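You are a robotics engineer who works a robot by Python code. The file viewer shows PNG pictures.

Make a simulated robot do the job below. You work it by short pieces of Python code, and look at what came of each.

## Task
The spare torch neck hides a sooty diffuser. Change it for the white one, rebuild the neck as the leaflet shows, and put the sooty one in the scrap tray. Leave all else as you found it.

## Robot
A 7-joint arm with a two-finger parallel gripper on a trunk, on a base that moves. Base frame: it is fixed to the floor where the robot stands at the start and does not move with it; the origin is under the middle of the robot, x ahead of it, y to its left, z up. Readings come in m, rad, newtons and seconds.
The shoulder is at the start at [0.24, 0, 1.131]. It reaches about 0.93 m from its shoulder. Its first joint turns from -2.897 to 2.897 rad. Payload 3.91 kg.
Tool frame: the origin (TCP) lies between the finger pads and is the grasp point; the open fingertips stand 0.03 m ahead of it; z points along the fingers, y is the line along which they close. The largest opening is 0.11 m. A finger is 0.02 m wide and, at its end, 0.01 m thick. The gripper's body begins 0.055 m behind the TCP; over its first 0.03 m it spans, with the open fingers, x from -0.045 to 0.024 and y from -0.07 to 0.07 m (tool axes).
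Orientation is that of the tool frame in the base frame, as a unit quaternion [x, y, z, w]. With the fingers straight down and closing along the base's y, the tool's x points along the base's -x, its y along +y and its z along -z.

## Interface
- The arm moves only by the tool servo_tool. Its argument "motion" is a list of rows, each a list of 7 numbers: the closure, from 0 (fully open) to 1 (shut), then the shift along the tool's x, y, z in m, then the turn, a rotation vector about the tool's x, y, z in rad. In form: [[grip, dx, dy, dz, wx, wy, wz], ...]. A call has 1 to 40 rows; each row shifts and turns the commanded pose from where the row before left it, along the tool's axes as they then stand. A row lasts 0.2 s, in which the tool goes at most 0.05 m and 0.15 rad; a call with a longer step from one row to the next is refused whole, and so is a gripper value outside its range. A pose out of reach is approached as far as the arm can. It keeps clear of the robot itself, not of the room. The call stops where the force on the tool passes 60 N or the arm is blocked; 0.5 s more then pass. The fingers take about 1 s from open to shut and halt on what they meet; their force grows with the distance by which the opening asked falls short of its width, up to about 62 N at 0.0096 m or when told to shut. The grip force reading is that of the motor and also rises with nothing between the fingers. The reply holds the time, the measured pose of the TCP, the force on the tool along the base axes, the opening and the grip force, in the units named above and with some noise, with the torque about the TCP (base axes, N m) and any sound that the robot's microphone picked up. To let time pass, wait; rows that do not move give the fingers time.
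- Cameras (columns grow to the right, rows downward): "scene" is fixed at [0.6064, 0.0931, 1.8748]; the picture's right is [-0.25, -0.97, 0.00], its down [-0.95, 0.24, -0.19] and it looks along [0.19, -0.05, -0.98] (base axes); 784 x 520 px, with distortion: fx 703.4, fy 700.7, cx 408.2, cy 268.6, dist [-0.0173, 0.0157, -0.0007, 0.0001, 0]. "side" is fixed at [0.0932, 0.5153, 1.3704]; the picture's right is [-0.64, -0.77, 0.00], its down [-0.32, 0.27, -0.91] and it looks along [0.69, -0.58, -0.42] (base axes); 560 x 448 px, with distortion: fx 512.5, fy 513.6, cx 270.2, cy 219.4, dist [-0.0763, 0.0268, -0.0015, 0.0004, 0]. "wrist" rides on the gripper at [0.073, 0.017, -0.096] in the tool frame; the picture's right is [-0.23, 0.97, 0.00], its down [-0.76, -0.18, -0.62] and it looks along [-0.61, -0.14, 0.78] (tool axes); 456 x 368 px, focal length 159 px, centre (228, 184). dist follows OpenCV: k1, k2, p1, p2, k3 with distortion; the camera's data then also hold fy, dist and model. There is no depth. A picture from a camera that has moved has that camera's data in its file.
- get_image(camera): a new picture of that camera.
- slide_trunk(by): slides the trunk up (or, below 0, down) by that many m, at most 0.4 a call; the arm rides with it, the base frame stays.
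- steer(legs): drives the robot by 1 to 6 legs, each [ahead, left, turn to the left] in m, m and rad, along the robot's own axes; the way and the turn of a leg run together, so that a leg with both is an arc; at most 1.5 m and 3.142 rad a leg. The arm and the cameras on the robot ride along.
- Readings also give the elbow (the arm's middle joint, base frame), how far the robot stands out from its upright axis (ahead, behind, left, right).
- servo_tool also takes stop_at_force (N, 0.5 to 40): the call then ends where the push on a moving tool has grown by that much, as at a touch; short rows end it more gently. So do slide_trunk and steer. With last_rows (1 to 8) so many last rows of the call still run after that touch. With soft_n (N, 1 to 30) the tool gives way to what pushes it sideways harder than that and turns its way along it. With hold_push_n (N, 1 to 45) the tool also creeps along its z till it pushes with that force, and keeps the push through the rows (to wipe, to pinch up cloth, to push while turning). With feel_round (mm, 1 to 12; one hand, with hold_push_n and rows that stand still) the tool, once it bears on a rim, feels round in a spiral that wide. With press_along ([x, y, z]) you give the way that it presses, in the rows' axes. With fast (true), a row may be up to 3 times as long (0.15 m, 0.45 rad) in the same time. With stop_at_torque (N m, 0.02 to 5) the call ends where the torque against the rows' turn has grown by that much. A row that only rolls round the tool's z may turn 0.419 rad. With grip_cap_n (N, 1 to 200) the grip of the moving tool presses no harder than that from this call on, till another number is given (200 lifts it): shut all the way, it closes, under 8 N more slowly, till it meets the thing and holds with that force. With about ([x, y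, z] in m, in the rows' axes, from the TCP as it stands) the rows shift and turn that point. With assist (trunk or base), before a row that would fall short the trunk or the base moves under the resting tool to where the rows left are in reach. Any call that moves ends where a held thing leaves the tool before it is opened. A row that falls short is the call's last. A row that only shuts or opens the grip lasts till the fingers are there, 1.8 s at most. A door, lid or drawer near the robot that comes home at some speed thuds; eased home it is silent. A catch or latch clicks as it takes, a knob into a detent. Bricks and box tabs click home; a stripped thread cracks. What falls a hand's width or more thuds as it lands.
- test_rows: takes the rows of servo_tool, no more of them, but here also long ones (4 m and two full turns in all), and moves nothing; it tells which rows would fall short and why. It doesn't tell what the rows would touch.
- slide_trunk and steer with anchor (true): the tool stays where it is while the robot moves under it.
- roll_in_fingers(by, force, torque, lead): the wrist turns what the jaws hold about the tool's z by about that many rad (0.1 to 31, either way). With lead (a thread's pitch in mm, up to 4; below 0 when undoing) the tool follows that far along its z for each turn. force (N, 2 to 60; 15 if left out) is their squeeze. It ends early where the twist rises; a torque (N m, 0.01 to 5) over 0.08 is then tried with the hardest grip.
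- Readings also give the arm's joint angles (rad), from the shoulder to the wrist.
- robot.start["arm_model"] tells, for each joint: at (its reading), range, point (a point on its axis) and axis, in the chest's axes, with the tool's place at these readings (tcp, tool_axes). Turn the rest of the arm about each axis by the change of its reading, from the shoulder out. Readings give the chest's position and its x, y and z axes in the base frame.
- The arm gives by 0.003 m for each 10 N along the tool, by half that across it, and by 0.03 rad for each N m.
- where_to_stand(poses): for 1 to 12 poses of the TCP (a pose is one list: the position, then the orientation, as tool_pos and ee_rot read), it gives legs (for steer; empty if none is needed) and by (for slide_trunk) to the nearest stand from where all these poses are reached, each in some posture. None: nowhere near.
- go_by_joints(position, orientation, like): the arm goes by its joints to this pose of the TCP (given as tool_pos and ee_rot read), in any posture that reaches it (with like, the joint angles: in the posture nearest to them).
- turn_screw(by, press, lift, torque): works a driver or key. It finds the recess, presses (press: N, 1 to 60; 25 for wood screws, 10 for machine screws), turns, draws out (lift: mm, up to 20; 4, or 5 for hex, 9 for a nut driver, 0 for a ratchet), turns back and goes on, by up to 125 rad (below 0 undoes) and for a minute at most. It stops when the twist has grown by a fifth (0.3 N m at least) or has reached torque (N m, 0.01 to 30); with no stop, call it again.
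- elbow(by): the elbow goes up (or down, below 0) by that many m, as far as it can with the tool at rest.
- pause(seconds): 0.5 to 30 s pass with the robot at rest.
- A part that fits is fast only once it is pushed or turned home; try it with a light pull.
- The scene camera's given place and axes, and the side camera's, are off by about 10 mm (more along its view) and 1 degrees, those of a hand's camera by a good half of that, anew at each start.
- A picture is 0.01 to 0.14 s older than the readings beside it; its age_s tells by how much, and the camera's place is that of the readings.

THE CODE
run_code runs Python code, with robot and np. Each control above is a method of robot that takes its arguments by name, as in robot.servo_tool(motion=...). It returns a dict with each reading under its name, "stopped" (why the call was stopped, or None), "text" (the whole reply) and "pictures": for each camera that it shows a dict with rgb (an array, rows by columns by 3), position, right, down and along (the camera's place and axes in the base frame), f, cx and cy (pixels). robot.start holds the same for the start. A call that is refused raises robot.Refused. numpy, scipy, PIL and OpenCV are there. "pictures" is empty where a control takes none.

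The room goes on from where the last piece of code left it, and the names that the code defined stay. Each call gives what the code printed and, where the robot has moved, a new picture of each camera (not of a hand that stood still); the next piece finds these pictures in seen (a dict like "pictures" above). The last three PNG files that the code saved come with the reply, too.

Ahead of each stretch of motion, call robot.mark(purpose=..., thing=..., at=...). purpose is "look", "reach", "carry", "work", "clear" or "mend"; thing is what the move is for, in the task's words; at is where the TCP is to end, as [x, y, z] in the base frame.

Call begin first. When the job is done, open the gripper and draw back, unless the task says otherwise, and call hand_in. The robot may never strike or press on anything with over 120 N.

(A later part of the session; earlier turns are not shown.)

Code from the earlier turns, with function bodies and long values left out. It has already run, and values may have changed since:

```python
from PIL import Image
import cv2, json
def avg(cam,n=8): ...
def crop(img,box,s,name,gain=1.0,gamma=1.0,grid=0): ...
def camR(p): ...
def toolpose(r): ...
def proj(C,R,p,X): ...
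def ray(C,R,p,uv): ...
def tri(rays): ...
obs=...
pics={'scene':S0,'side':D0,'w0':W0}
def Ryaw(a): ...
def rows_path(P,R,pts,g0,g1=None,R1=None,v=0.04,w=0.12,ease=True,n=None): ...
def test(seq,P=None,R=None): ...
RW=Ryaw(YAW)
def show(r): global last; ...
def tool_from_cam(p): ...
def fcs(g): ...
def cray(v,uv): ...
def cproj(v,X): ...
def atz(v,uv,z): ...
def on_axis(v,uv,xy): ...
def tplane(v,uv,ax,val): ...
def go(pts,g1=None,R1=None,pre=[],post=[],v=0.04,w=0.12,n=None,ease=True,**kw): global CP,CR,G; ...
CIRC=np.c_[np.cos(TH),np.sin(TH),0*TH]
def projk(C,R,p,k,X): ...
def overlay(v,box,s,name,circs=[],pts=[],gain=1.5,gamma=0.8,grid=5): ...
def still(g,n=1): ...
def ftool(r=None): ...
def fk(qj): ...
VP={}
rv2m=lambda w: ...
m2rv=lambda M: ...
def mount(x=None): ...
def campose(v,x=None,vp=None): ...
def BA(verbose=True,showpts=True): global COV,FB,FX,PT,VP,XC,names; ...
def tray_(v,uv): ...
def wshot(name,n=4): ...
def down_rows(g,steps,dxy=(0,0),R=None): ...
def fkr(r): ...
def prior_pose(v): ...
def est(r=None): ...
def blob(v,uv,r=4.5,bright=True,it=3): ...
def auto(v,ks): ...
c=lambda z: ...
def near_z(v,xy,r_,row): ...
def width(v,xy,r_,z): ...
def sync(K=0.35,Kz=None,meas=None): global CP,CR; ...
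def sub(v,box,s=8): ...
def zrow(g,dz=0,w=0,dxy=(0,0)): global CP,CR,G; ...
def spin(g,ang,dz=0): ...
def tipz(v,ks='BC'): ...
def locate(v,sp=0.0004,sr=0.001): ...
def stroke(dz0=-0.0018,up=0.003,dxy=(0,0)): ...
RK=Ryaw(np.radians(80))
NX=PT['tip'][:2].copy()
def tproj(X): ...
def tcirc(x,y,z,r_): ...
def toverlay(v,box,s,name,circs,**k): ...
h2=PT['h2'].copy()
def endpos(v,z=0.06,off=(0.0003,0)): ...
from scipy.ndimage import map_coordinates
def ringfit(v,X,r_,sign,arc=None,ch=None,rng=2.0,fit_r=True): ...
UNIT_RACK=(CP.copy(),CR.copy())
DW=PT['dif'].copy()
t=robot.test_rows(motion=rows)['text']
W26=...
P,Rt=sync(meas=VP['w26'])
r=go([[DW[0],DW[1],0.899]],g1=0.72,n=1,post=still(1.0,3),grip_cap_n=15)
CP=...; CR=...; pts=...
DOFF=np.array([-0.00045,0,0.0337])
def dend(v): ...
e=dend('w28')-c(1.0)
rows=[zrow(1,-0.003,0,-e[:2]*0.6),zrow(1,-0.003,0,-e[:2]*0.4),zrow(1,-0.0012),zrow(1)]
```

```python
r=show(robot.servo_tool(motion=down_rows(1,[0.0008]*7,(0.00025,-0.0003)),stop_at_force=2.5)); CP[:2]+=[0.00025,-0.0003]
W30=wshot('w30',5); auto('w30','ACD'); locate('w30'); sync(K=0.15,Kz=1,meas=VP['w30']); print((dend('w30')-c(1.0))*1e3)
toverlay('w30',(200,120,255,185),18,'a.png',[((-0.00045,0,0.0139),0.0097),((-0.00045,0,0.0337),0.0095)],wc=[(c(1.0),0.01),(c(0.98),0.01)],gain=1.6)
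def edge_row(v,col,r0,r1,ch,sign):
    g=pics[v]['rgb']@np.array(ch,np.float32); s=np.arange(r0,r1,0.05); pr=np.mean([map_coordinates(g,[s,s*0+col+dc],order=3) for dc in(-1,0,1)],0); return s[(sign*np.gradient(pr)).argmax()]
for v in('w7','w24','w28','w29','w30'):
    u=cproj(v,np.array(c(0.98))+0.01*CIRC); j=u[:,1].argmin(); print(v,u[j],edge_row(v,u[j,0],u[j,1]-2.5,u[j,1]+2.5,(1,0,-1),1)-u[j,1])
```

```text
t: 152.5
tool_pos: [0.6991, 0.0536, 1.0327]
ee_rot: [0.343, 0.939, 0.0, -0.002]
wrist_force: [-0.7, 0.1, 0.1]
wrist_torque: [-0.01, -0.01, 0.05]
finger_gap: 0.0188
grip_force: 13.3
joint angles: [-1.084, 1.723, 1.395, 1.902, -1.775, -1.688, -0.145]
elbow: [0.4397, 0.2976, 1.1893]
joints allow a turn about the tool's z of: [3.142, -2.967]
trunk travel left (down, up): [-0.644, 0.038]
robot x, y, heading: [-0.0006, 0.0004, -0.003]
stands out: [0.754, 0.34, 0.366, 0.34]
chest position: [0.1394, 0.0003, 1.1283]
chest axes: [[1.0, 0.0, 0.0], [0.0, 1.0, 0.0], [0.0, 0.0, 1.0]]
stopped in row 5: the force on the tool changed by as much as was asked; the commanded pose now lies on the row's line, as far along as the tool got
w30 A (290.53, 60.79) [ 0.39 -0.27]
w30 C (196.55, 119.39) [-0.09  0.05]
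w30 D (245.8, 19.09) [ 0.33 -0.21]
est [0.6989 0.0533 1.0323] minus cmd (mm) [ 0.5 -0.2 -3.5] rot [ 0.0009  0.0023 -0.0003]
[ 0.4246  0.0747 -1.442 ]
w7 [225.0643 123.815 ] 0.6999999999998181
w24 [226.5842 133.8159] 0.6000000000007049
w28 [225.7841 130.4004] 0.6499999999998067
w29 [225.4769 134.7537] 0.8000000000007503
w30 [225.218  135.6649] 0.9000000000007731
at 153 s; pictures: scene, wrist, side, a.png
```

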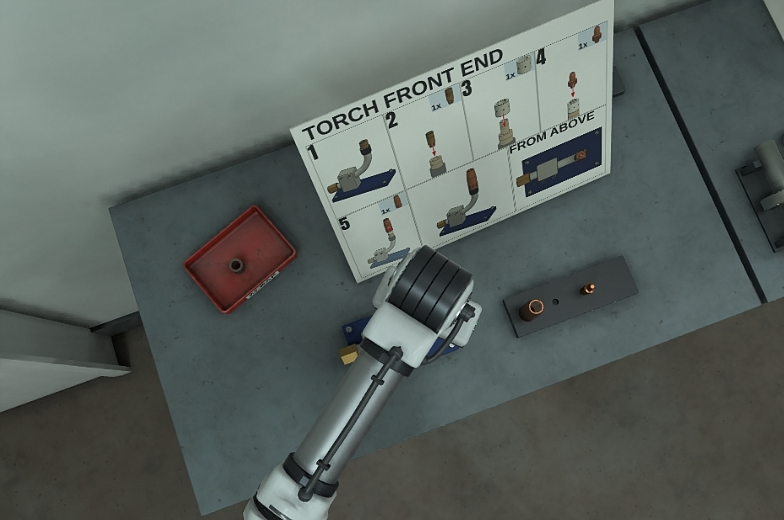

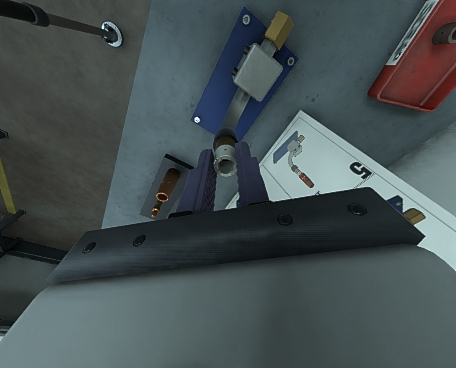

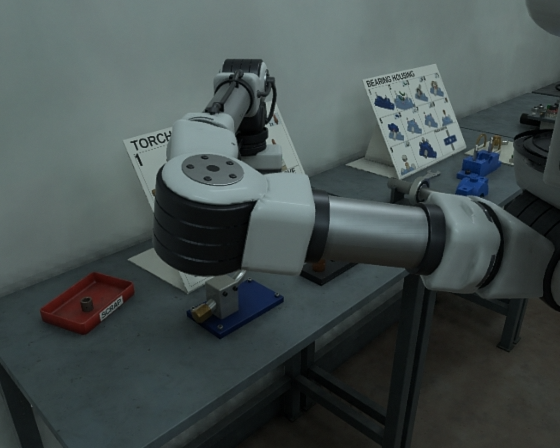

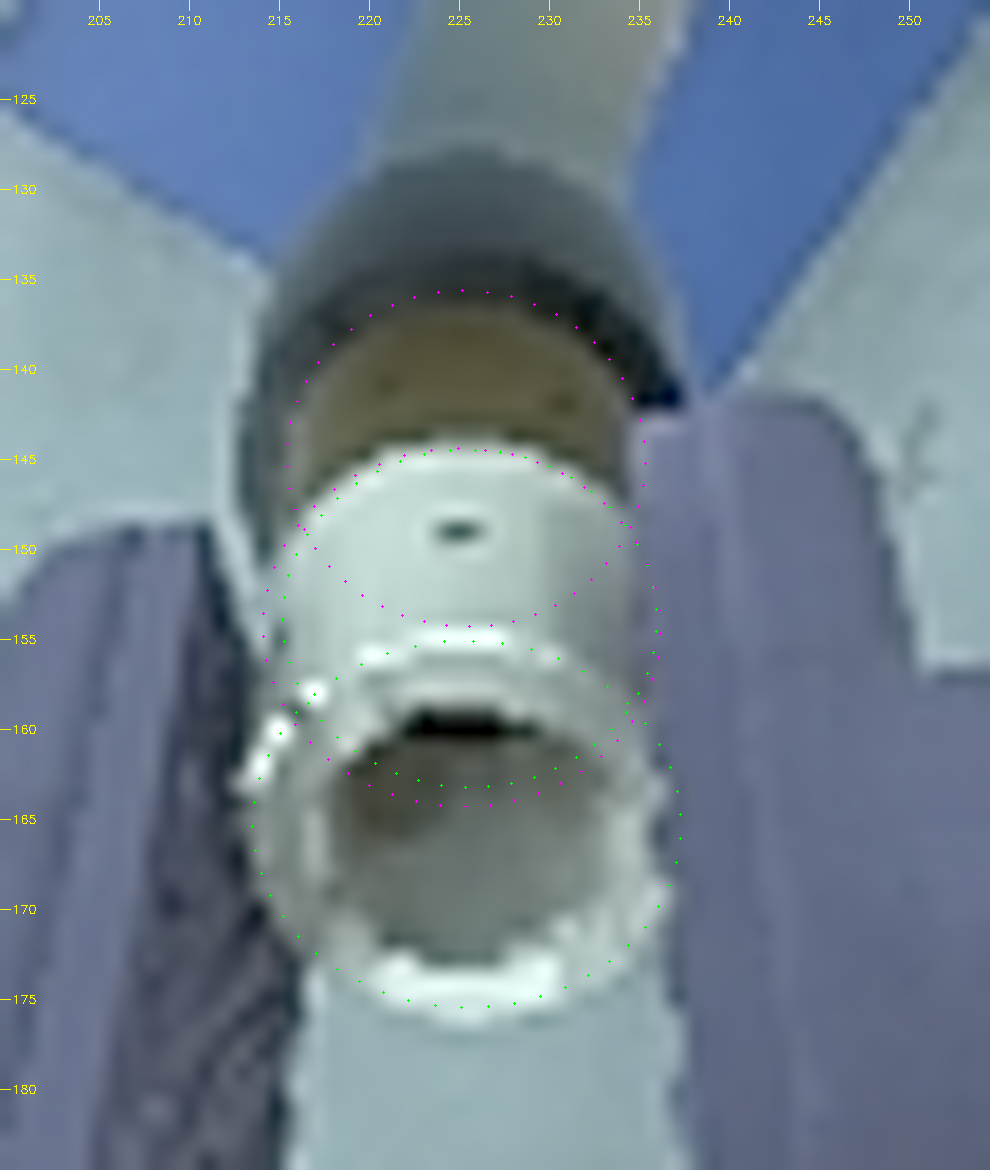

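```python
print('tip top in rack by two views',tri([cray('w26',(272.7,125.4)),cray('scene24',(591.4,285.8))]),PT['h2'])
UP=UNIT_RACK[0].copy(); UP[:2]=h2[:2]+[0.0001,0.0002]
robot.mark(purpose='clear',thing='white diffuser',at=[CP[0],CP[1],1.066])
G=0.72
go([[CP[0],CP[1],1.064]],pre=still(0.72,2),n=3,ease=False)
robot.mark(purpose='reach',thing='contact tip with holder',at=list(UP))
pts=[[NX[0]-0.002,NX[1]-0.04,1.085],[UP[0],UP[1]+0.04,1.04],[UP[0],UP[1],0.975]]
rows=rows_path(CP,CR,pts,0.72,0.75,RK,v=0.035,w=0.14)+rows_path(np.array(pts[-1]),RK,[UP],0.75,n=4)+still(0.75,1)
t=robot.test_rows(motion=rows)['text']; print(len(rows),t)
if t.startswith('every'):
    show(robot.servo_tool(motion=rows)); CP=UP.copy(); CR=RK.copy(); G=0.75
    W31=wshot('w31',5); print(VP['w31'][0]-CP)
    a=np.hstack([crop(pics[v]['rgb'],(205,128,245,178),15,None,2.2,0.8,5) for v in('w23','w31')]); Image.fromarray(a).save('a.png')
    S31=avg('scene',10); pics['scene31']=S31; overlay('scene31',(410,303,440,333),28,'c.png',[(c(1.019),0.0097),(c(1.019),0.0064),(c(0.994),0.005)],gain=1.0,gamma=1)
    D31=avg('side',8); pics['side31']=D31; overlay('side31',(228,200,268,250),18,'b.png',[(c(1.019),0.0097),(c(0.999),0.01)],gain=1.5)
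```

```text
tip top in rack by two views (array([ 0.6902, -0.1894,  0.909 ]), [np.float64(0.0001825567070856957), np.float64(0.0001825567070857051)]) [ 0.6896 -0.189   0.8645]
t: 154.4
tool_pos: [0.6987, 0.054, 1.0656]
ee_rot: [0.343, 0.939, 0.0, -0.001]
wrist_force: [0.2, 0.4, -0.8]
wrist_torque: [0.02, -0.01, -0.01]
finger_gap: 0.0307
grip_force: 0.0
joint angles: [-1.075, 1.754, 1.339, 1.869, -1.82, -1.737, -0.138]
elbow: [0.4365, 0.2956, 1.2029]
joints allow a turn about the tool's z of: [3.142, -2.967]
trunk travel left (down, up): [-0.644, 0.038]
robot x, y, heading: [-0.0006, 0.0004, -0.003]
stands out: [0.754, 0.34, 0.362, 0.34]
chest position: [0.1394, 0.0003, 1.1283]
chest axes: [[1.0, 0.0, 0.0], [0.0, 1.0, 0.0], [0.0, 0.0, 1.0]]
22 every row is in reach
t: 159.1
tool_pos: [0.6882, -0.1864, 0.918]
ee_rot: [-0.643, 0.766, -0.001, 0.002]
wrist_force: [0.3, -0.5, -0.8]
wrist_torque: [-0.02, 0.01, 0.0]
finger_gap: 0.0279
grip_force: 0.1
joint angles: [-0.515, 1.777, 1.749, 1.866, -1.717, -1.344, -2.71]
elbow: [0.5634, 0.143, 1.1965]
joints allow a turn about the tool's z of: [5.585, -0.349]
trunk travel left (down, up): [-0.644, 0.038]
robot x, y, heading: [-0.0006, 0.0004, -0.003]
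stands out: [0.748, 0.34, 0.34, 0.34]
chest position: [0.1397, 0.0004, 1.1306]
chest axes: [[1.0, 0.0, 0.0001], [0.0, 1.0, 0.0], [-0.0001, 0.0, 1.0]]
[-0.0015  0.0013 -0.0017]
at 159 s; pictures: scene, wrist, side, a.png, c.png, b.png
```

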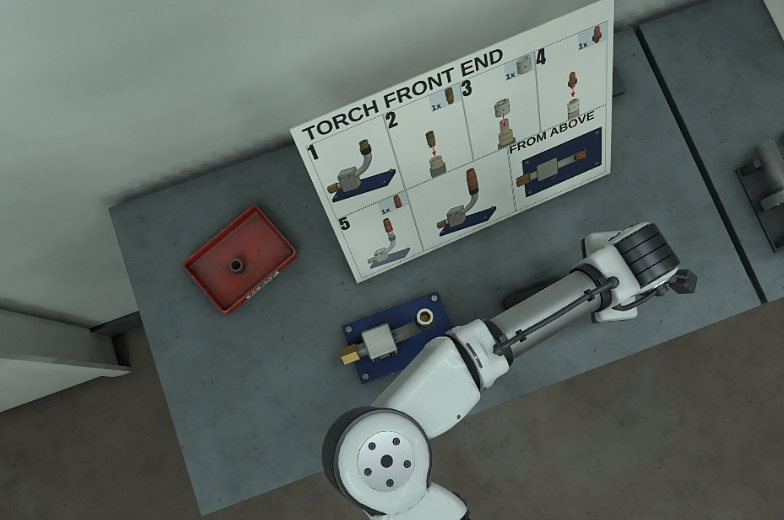

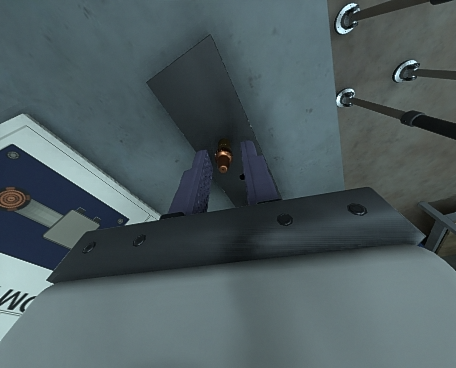

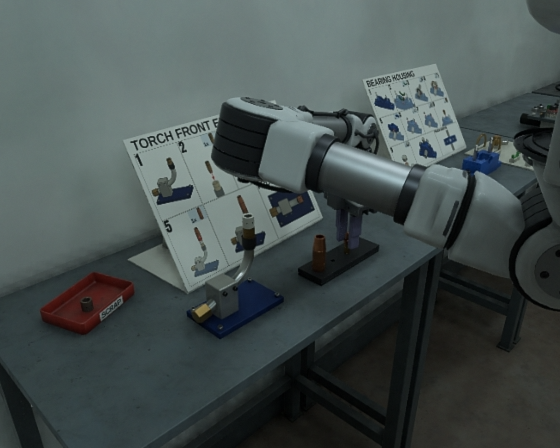

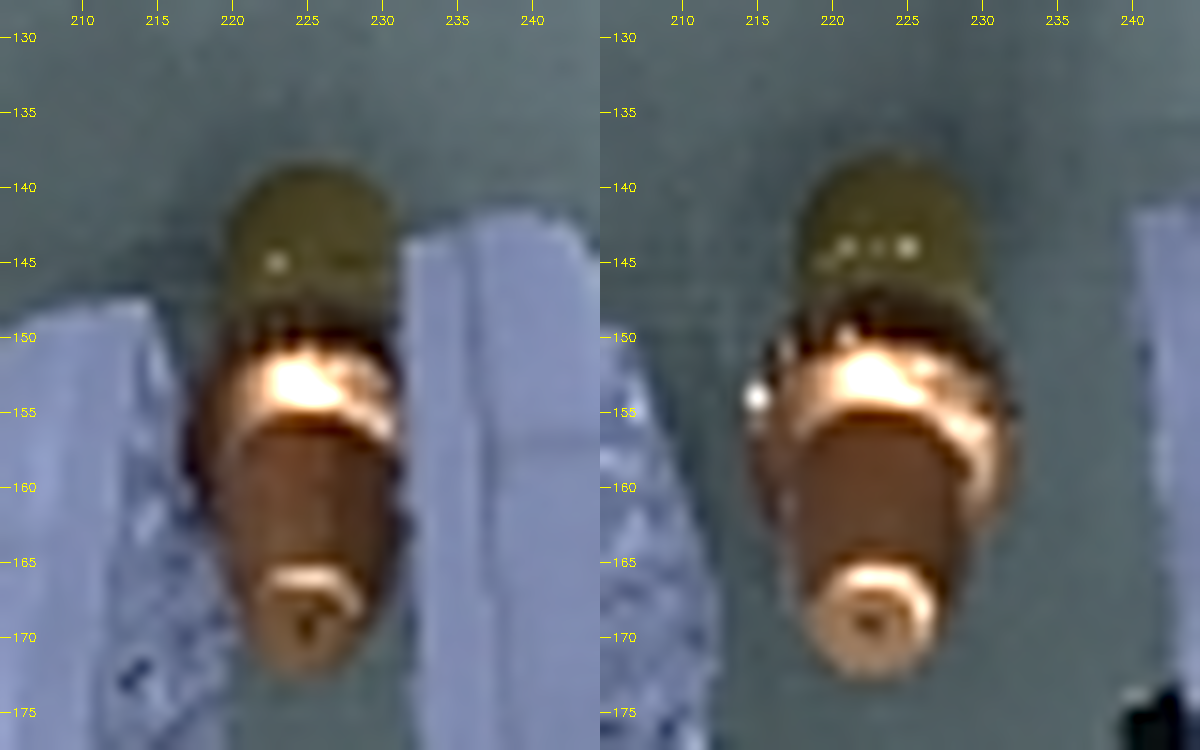

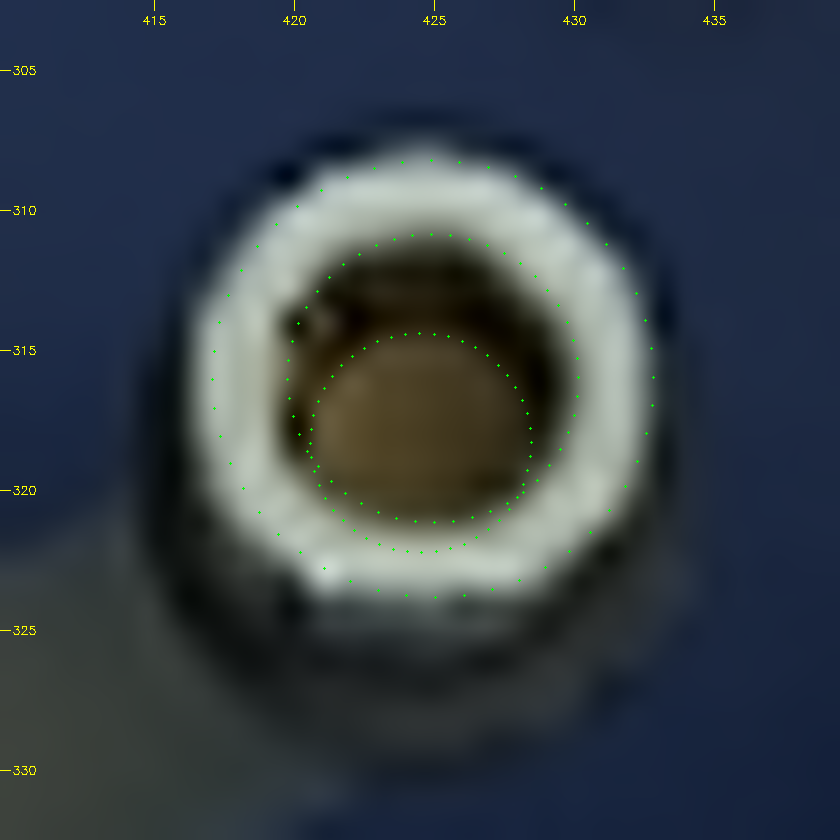

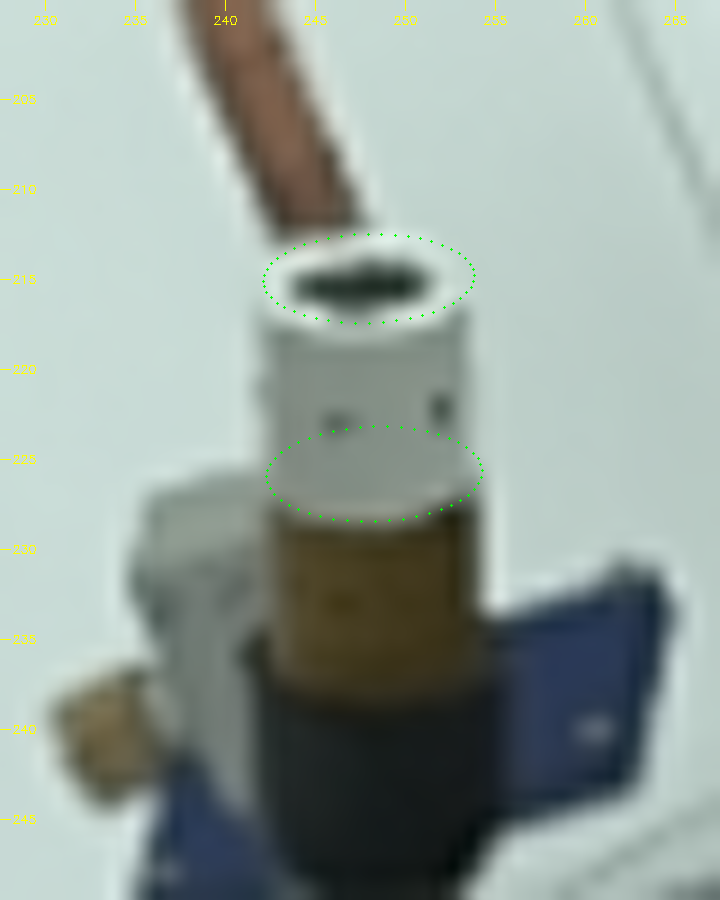

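```python
def hole_px(v,u0):
    g=pics[v]['rgb'][...,0]; x0,y0=np.round(u0).astype(int); a=cv2.resize(g[y0-4:y0+5,x0-4:x0+5],None,fx=10,fy=10,interpolation=cv2.INTER_CUBIC)
    sub_=a[28:62,28:62]; iy,ix=np.unravel_index(sub_.argmin(),sub_.shape); return np.array([x0-4+(ix+28+.5)/10-.5,y0-4+(iy+28+.5)/10-.5])
def base_edge(v,u): return edge_row(v,u,135,141.5,(0.5,0.5,-1),1)
ref=np.r_[hole_px('w23',(225,169.3)),base_edge('w23',225.3)]; now=np.r_[hole_px('w31',(222.6,169)),base_edge('w31',223.7)]
print(ref,now)
def model(d): return np.r_[tproj(np.array([0.0003,0,0.0076])+d)[0],tcirc(0.0003+d[0],d[1],0.0535+d[2],0.006)[2]]
J=np.array([(model(np.eye(3)[i]*1e-3)-model(np.zeros(3))) for i in range(3)]).T; print(J)
P,Rt=VP['w31']; prior=Rt.T@(VP['w23'][0]-P)*1e3
d=np.linalg.lstsq(np.r_[J/0.15,np.eye(3)/0.6],np.r_[(now-ref)/0.15,prior/0.6],rcond=None)[0]; print('prior',prior,'fit',d)
mv=Rt@((d+[0.2,0,0])*1e-3); print(mv)
robot.mark(purpose='reach',thing='contact tip with holder',at=list(CP+mv))
show(robot.servo_tool(motion=[zrow(0.80,mv[2],0,mv[:2]),zrow(0.80)]))
W32=wshot('w32',4)
now=np.r_[hole_px('w32',(225,169.3)),base_edge('w32',225.3)]; P,Rt=VP['w32']; prior=Rt.T@(VP['w23'][0]-P)*1e3
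d=np.linalg.lstsq(np.r_[J/0.15,np.eye(3)/0.6],np.r_[(now-ref)/0.15,prior/0.6],rcond=None)[0]; print(now,'prior',prior,'fit',d)
if np.abs(d[:2]).max()<0.7:
    r=show(robot.servo_tool(motion=[zrow(1)]*4,grip_cap_n=200))
    W33=wshot('w33',4)
    a=np.hstack([crop(pics[v]['rgb'],(205,128,245,178),11,None,2.2,0.8,5) for v in('w23','w32','w33')]); Image.fromarray(a).save('a.png')
```

```text
[224.95 169.25 138.6 ] [222.45 169.05 137.7 ]
[[-0.2998  1.2443  0.0111]
 [-1.0523 -0.2431 -0.6971]
 [-0.9542 -0.2194 -0.4014]]
prior [ 0.6118 -2.0304 -1.8061] fit [ 1.8186 -1.5628 -1.7478]
[ 0.0012 -0.0023  0.0017]
t: 159.9
tool_pos: [0.69, -0.1894, 0.9211]
ee_rot: [-0.643, 0.766, -0.001, 0.002]
wrist_force: [0.8, 0.5, 0.2]
wrist_torque: [0.0, 0.0, -0.02]
finger_gap: 0.0218
grip_force: 0.1
joint angles: [-0.511, 1.778, 1.744, 1.857, -1.721, -1.349, -2.707]
elbow: [0.5621, 0.1408, 1.2019]
joints allow a turn about the tool's z of: [5.585, -0.349]
trunk travel left (down, up): [-0.644, 0.038]
robot x, y, heading: [-0.0006, 0.0004, -0.003]
stands out: [0.75, 0.34, 0.34, 0.34]
chest position: [0.1397, 0.0004, 1.1306]
chest axes: [[1.0, 0.0, 0.0], [0.0, 1.0, 0.0], [0.0, 0.0, 1.0]]
[225.55 168.15 137.85] prior [-0.6667  0.2021  0.7484] fit [0.1415 0.5016 1.1661]
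t: 161.1
tool_pos: [0.69, -0.1898, 0.921]
ee_rot: [-0.643, 0.766, -0.001, 0.002]
wrist_force: [-0.3, -0.2, -0.5]
mean force: [0.22, 0.6, -0.14]
wrist_torque: [0.04, -0.03, 0.0]
finger_gap: 0.0119
grip_force: 61.4
joint angles: [-0.51, 1.778, 1.744, 1.857, -1.721, -1.349, -2.709]
elbow: [0.5674, 0.1426, 1.1984]
joints allow a turn about the tool's z of: [5.585, -0.349]
trunk travel left (down, up): [-0.644, 0.038]
robot x, y, heading: [-0.0006, 0.0004, -0.003]
stands out: [0.749, 0.34, 0.34, 0.34]
chest position: [0.1397, 0.0004, 1.1306]
chest axes: [[1.0, 0.0, 0.0], [0.0, 1.0, 0.0], [0.0, 0.0, 1.0]]
at 161 s; pictures: scene, wrist, side, a.png
```

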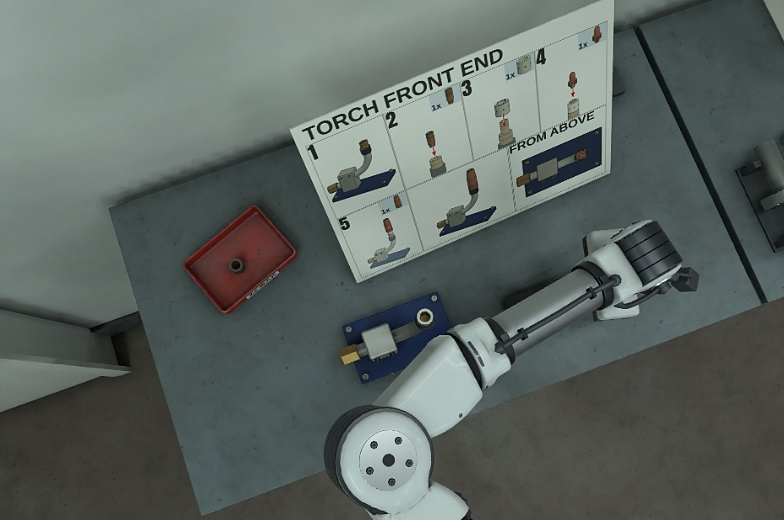

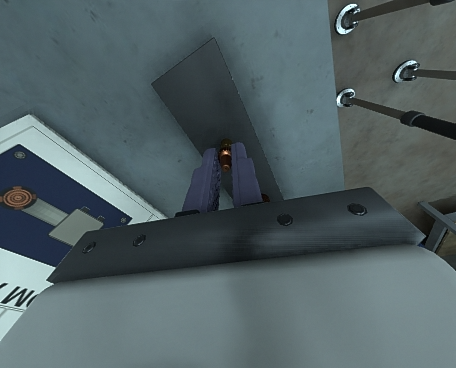

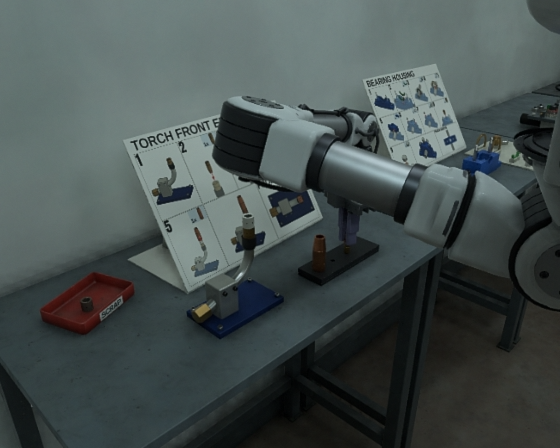

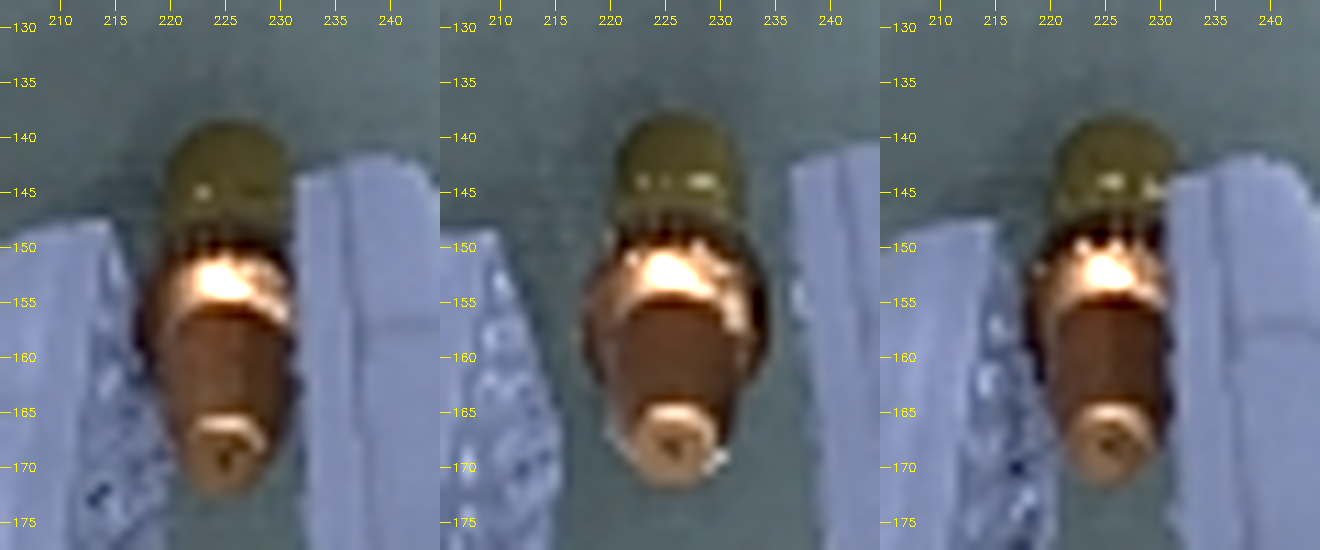

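```python
CP[:2]=0.5*CP[:2]+0.5*VP['w33'][0][:2]; CP[2]=0.9195; CR=rv2m(0.3*m2rv(VP['w33'][1]@CR.T))@CR
RS=Ryaw(np.radians(109))
robot.mark(purpose='carry',thing='contact tip with holder',at=[*NX,1.058])
rows=[zrow(1,0.004),zrow(1,0.008)]
pts=[[CP[0],CP[1],1.03],[0.695,-0.08,1.10],[NX[0],NX[1]-0.015,1.115],[NX[0],NX[1],1.107]]
rows+=rows_path(CP,CR,pts,1,1,RS,v=0.035)+rows_path(np.array(pts[-1]),RS,[[*NX,1.086]],1,n=3,ease=False)+still(1,1)
t=robot.test_rows(motion=rows)['text']; print(len(rows),t)
if t.startswith('every'):
    show(robot.servo_tool(motion=rows)); CP=np.array([*NX,1.086]); CR=RS.copy()
    W34=wshot('w34',6); auto('w34','BC'); locate('w34'); print((VP['w34'][0]-CP)*1e3,m2rv(VP['w34'][1]@CR.T))
    DC=atz('scene31',(ringfit('scene31',c(1.019),0.0097,-1)[0]+ringfit('scene31',c(1.019),0.0064,1)[0])/2,1.019)
    SC=atz('scene25',ringfit('scene25',c(0.999),0.01,-1)[0],0.999); print('diffuser',DC,'seat',SC,'axis',NX)
    toverlay('w34',(205,115,245,178),18,'a.png',[((0.0003,0,0.0088),0.003),((0.0003,0,0.061),0.005)],wc=[(DC,0.0097),(DC,0.0064),(c(0.98),0.01)],gain=1.5)
    a=np.hstack([crop(pics[v]['rgb'],(205,115,245,178),11,None,1.8,0.8,5) for v in('w22','w33','w34')]); Image.fromarray(a).save('b.png')
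    D34=avg('side',8); pics['side34']=D34; crop(D34['rgb'],(228,170,268,240),14,'c.png',1.5,0.8,5)
```

```text
19 every row is in reach
t: 165.1
tool_pos: [0.7006, 0.0526, 1.0862]
ee_rot: [0.814, -0.581, 0.0, 0.001]
wrist_force: [-0.6, -0.2, -0.9]
wrist_torque: [0.01, 0.0, 0.03]
finger_gap: 0.0119
grip_force: 62.4
joint angles: [-1.093, 1.894, 1.388, 1.843, -1.934, -1.651, -2.697]
elbow: [0.4279, 0.2866, 1.2476]
joints allow a turn about the tool's z of: [5.76, -0.349]
trunk travel left (down, up): [-0.644, 0.038]
robot x, y, heading: [-0.0006, 0.0004, -0.003]
stands out: [0.762, 0.34, 0.359, 0.34]
chest position: [0.1406, 0.0, 1.1296]
chest axes: [[1.0, 0.0, -0.0001], [0.0, 1.0, 0.0], [0.0001, 0.0, 1.0]]
w34 B (205.82, 86.58) [-0.12  0.35]
w34 C (247.67, 87.3) [-0.46  0.28]
[ 1.5517 -0.9046 -0.2127] [-0.0023  0.0016 -0.001 ]
diffuser [0.6986 0.0536 1.019 ] seat [0.6987 0.0531 0.999 ] axis [0.6987 0.053 ]
at 165 s; pictures: scene, wrist, side, a.png, b.png, c.png
```

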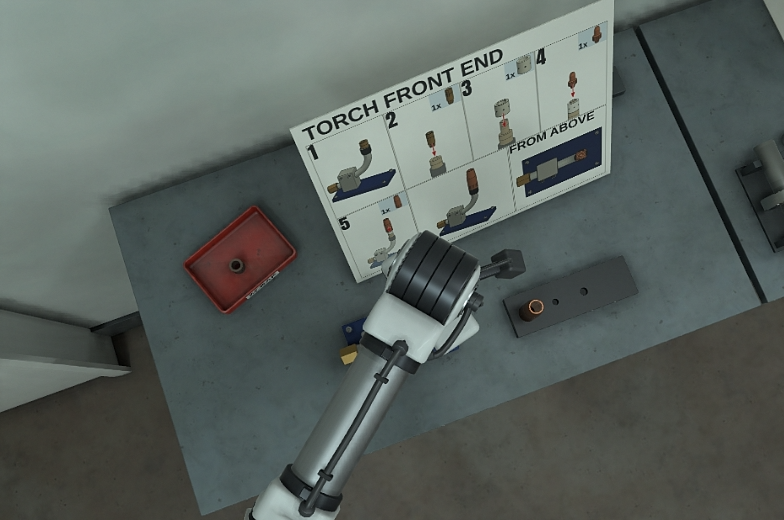

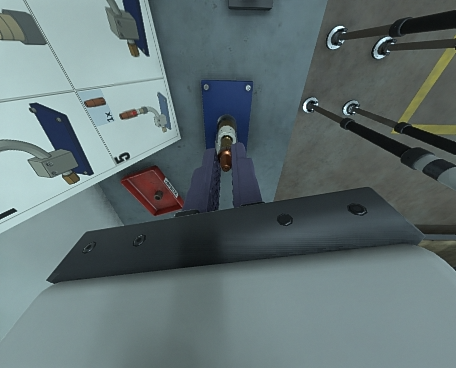

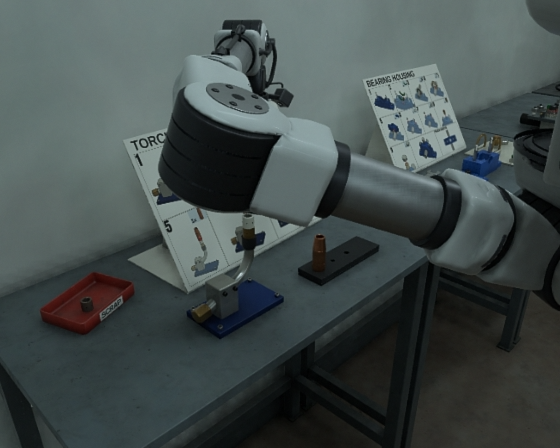

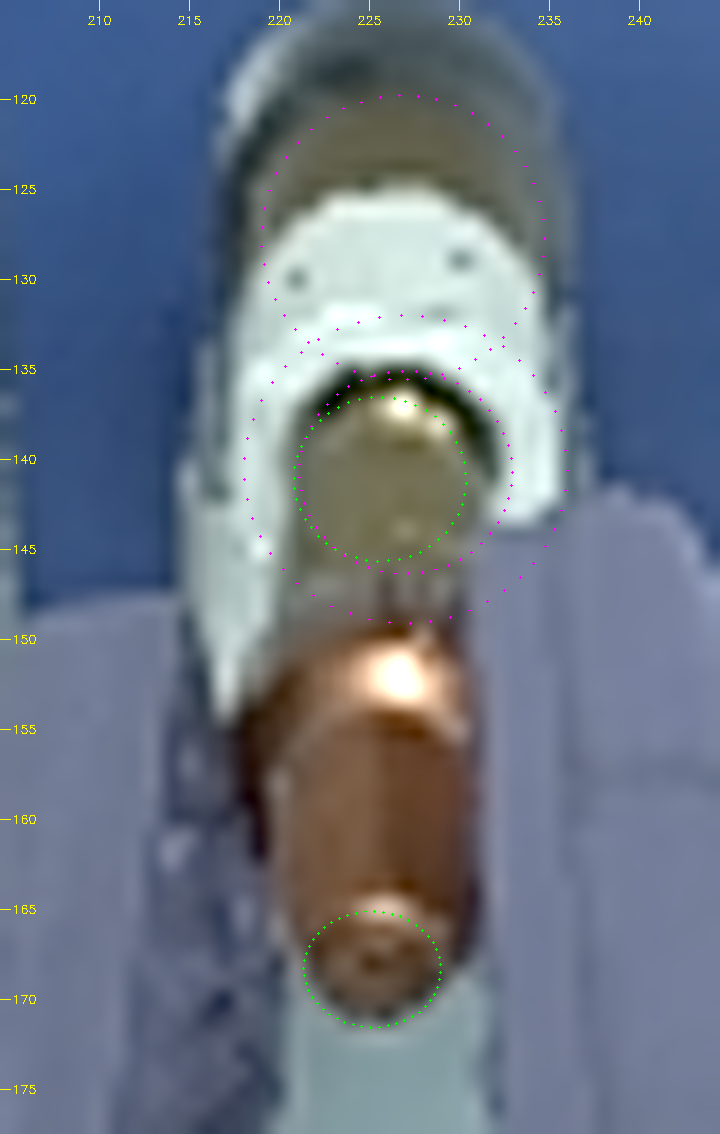

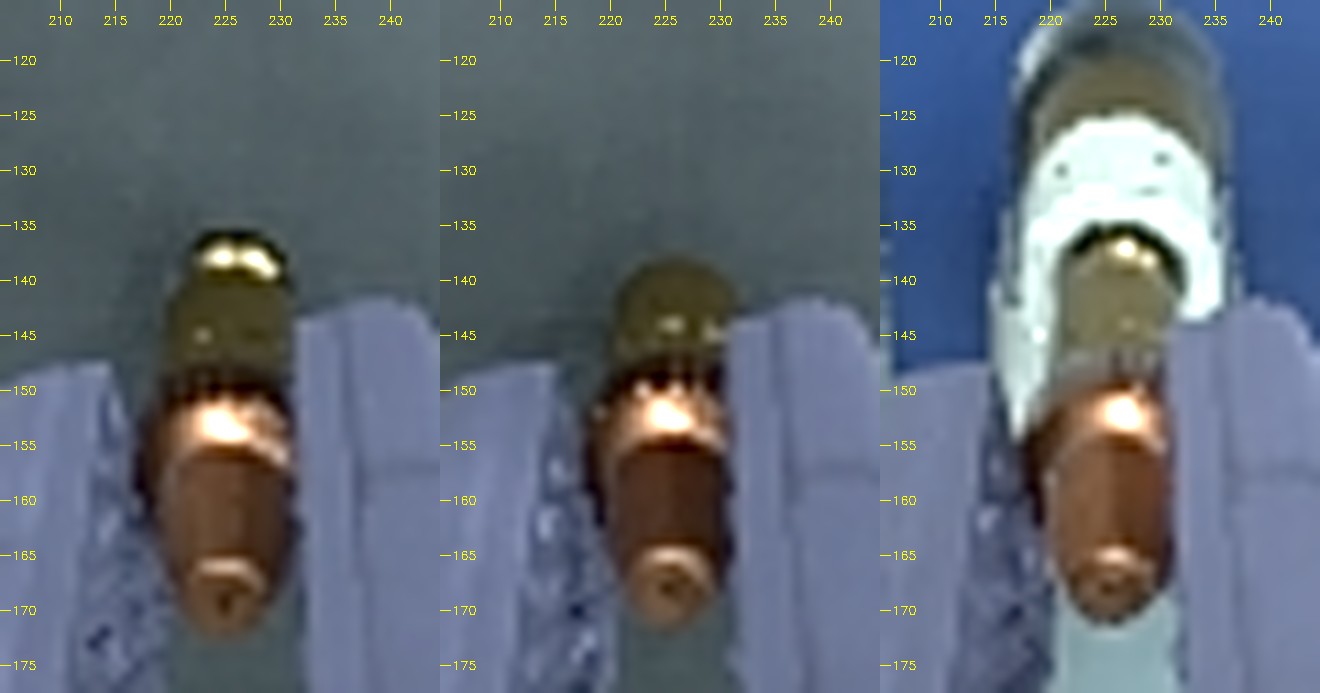

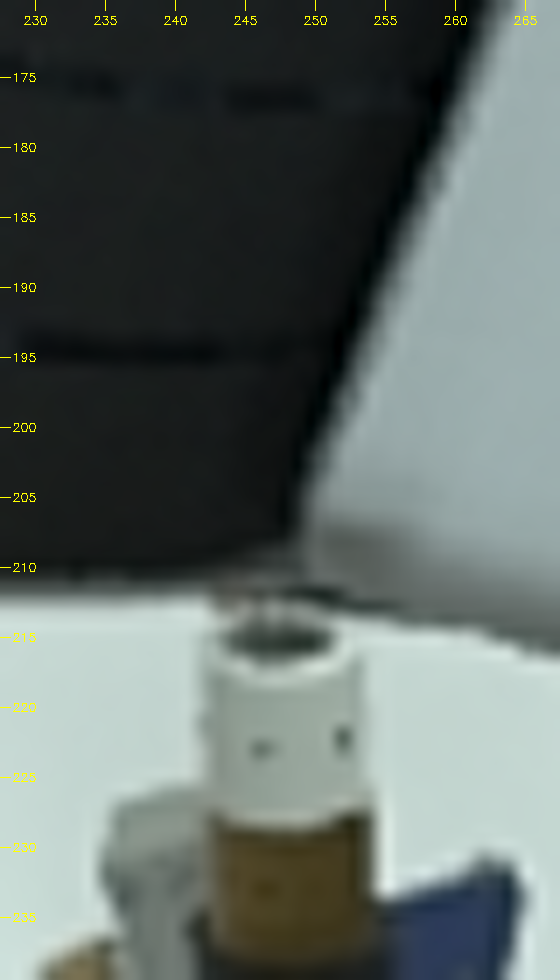

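```python
UOFF=np.array([0.0006,0.0005,0.061])
def dif_in_tool(v,X=None):
    X=DC if X is None else X
    u,x,n=ringfit(v,X,0.0064,1,arc=lambda n_:n_[1]<-0.15 or (n_[0]>0.5 and n_[1]<0.1),fit_r=False)
    P,Rt=VP[v]; q_=Rt.T@(X-P); u0=tproj(q_)[0]; J=np.array([tproj(q_+np.eye(3)[i]*1e-3)[0]-u0 for i in range(2)]).T
    return q_+np.r_[np.linalg.solve(J,x[:2])*1e-3,0],q_,x,n
q_,q0,x,n=dif_in_tool('w34'); print(q_,q0,x,n)
P,Rt=VP['w34']; mv=(Rt@np.r_[((q_+q0)/2-UOFF)[:2],0])[:2]; print(mv)
show(robot.servo_tool(motion=[zrow(1,-0.002,0,mv*0.7),zrow(1,-0.0022,0,mv*0.3),zrow(1)]))
W35=wshot('w35',6); auto('w35','BC'); locate('w35'); print(VP['w35'][0],(VP['w35'][0]-CP)*1e3,m2rv(VP['w35'][1]@CR.T))
print(dif_in_tool('w35'))
toverlay('w35',(205,115,245,178),18,'a.png',[((0.0003,0.0003,0.0088),0.003),(UOFF,0.005)],wc=[(DC,0.0097),(DC,0.0064),(c(0.98),0.01)],gain=1.2)
```

```text
[-0.0012  0.0003  0.0668] [-0.0021  0.001   0.0668] [-0.8  -0.63  0.  ] 23
[-0.0009  0.0021]
t: 165.9
tool_pos: [0.6979, 0.0545, 1.0831]
ee_rot: [0.814, -0.581, 0.0, 0.001]
wrist_force: [0.7, 0.4, -0.8]
wrist_torque: [-0.01, 0.01, -0.01]
finger_gap: 0.0119
grip_force: 62.1
joint angles: [-1.101, 1.887, 1.391, 1.854, -1.927, -1.648, -2.697]
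elbow: [0.4244, 0.2869, 1.2473]
joints allow a turn about the tool's z of: [5.76, -0.349]
trunk travel left (down, up): [-0.644, 0.038]
robot x, y, heading: [-0.0006, 0.0004, -0.003]
stands out: [0.76, 0.34, 0.361, 0.34]
chest position: [0.1406, -0.0001, 1.1296]
chest axes: [[1.0, 0.0, -0.0001], [0.0, 1.0, 0.0001], [0.0001, -0.0001, 1.0]]
w35 B (204.53, 84.81) [0.05 0.04]
w35 C (247.46, 85.78) [0.03 0.23]
[0.6985 0.0546 1.0818] [ 0.6624 -0.4953 -0.0355] [-0.0016  0.0014 -0.0014]
(array([ 0.0016, -0.0002,  0.0628]), array([0.0009, 0.0002, 0.0628]), array([-0.53, -0.57,  0.  ]), 23)
at 166 s; pictures: scene, wrist, side, a.png
```

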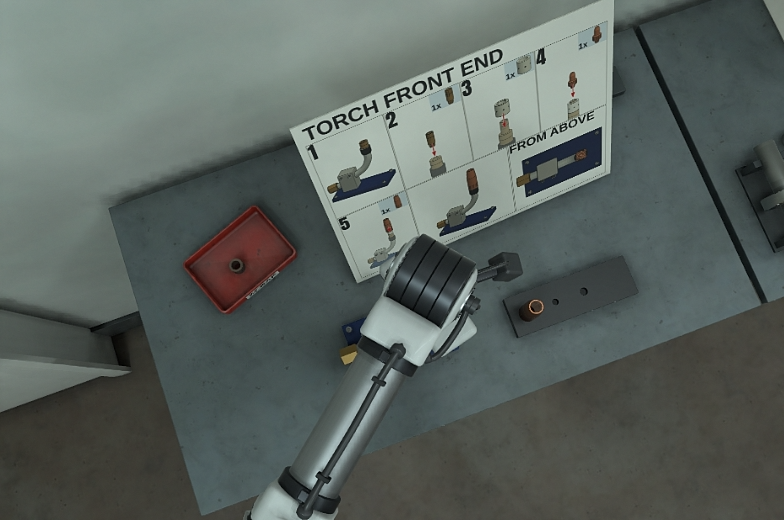

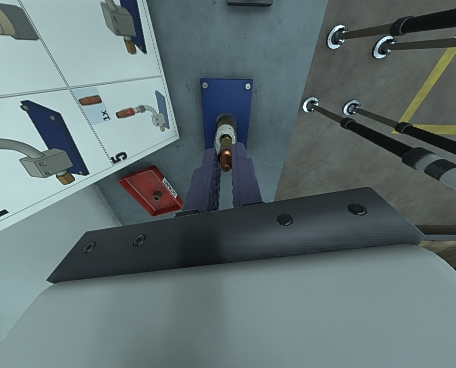

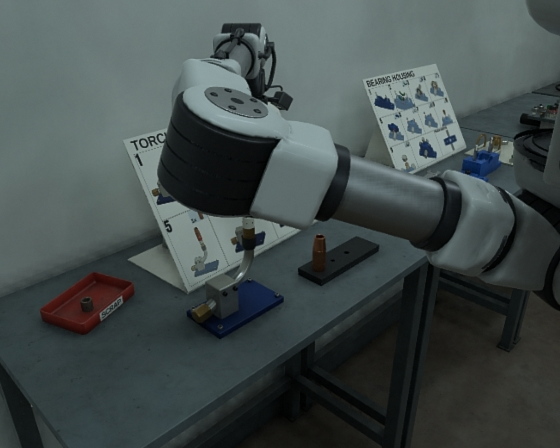

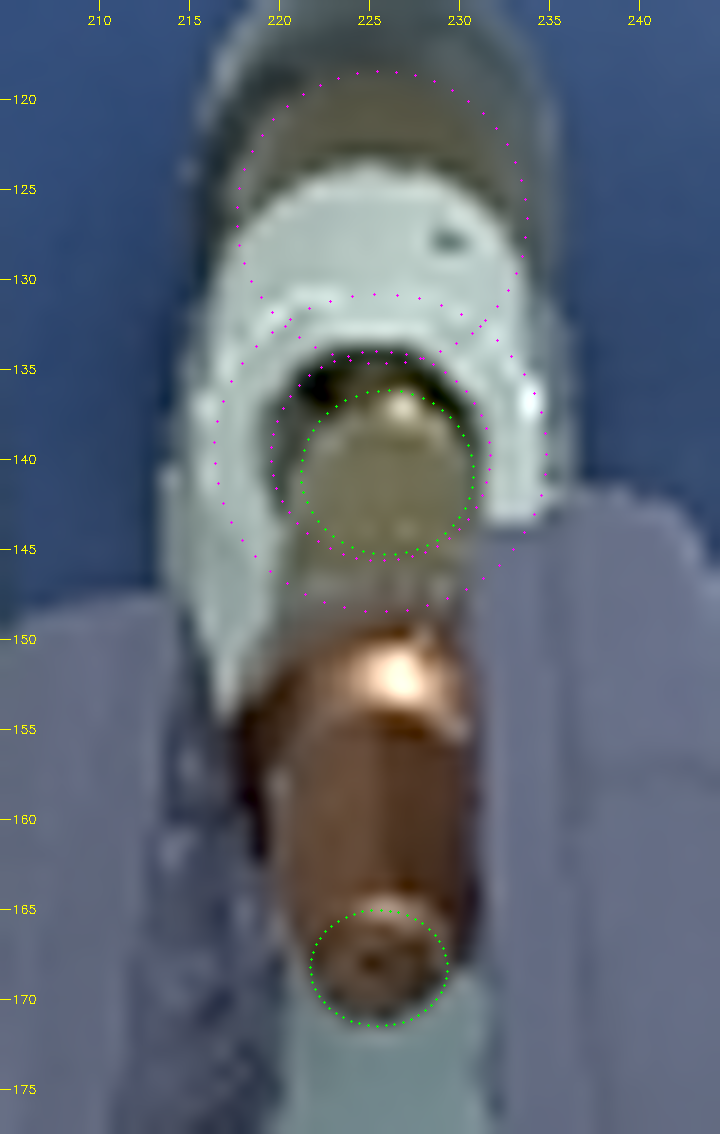

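```python
robot.mark(purpose='carry',thing='contact tip with holder',at=[*NX,1.058])
r=show(robot.servo_tool(motion=down_rows(1,[0.001,0.001]+[0.0015]*17,(0.0007,-0.0006)),stop_at_force=3)); CP[:2]+=[0.0007,-0.0006]
W36=wshot('w36',6); auto('w36','BC'); locate('w36'); sync(K=0.15,Kz=1,meas=VP['w36'])
toverlay('w36',(205,115,245,178),18,'a.png',[((0.0003,0.0003,0.0088),0.003)],wc=[(c(1.019),0.0097),(c(1.019),0.0064),(c(0.98),0.01)],gain=1.2)
D36=avg('side',8); crop(D36['rgb'],(228,190,268,250),14,'c.png',1.5,0.8,5)
```

```text
t: 170.0
tool_pos: [0.6991, 0.0541, 1.0605]
ee_rot: [0.814, -0.581, 0.002, 0.001]
wrist_force: [-1.4, -2.9, -0.2]
wrist_torque: [0.01, -0.03, 0.01]
finger_gap: 0.0119
grip_force: 62.3
joint angles: [-1.101, 1.854, 1.421, 1.878, -1.892, -1.62, -2.707]
elbow: [0.4275, 0.2927, 1.2345]
joints allow a turn about the tool's z of: [5.76, -0.349]
trunk travel left (down, up): [-0.645, 0.038]
robot x, y, heading: [-0.0006, 0.0004, -0.003]
stands out: [0.76, 0.34, 0.364, 0.34]
chest position: [0.1404, -0.0002, 1.1297]
chest axes: [[1.0, -0.0001, 0.0001], [0.0001, 1.0, 0.0002], [-0.0001, -0.0002, 1.0]]
stopped in row 17: the force on the tool changed by as much as was asked; the commanded pose now lies on the row's line, as far along as the tool got
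w36 B (203.2, 87.92) [-0.17  0.05]
w36 C (248.93, 88.89) [-0.07  0.24]
est [0.6989 0.0537 1.0601] minus cmd (mm) [  0.3  -0.8 -21.7] rot [-0.0058  0.0007 -0.002 ]
at 170 s; pictures: scene, wrist, side, a.png, c.png
```

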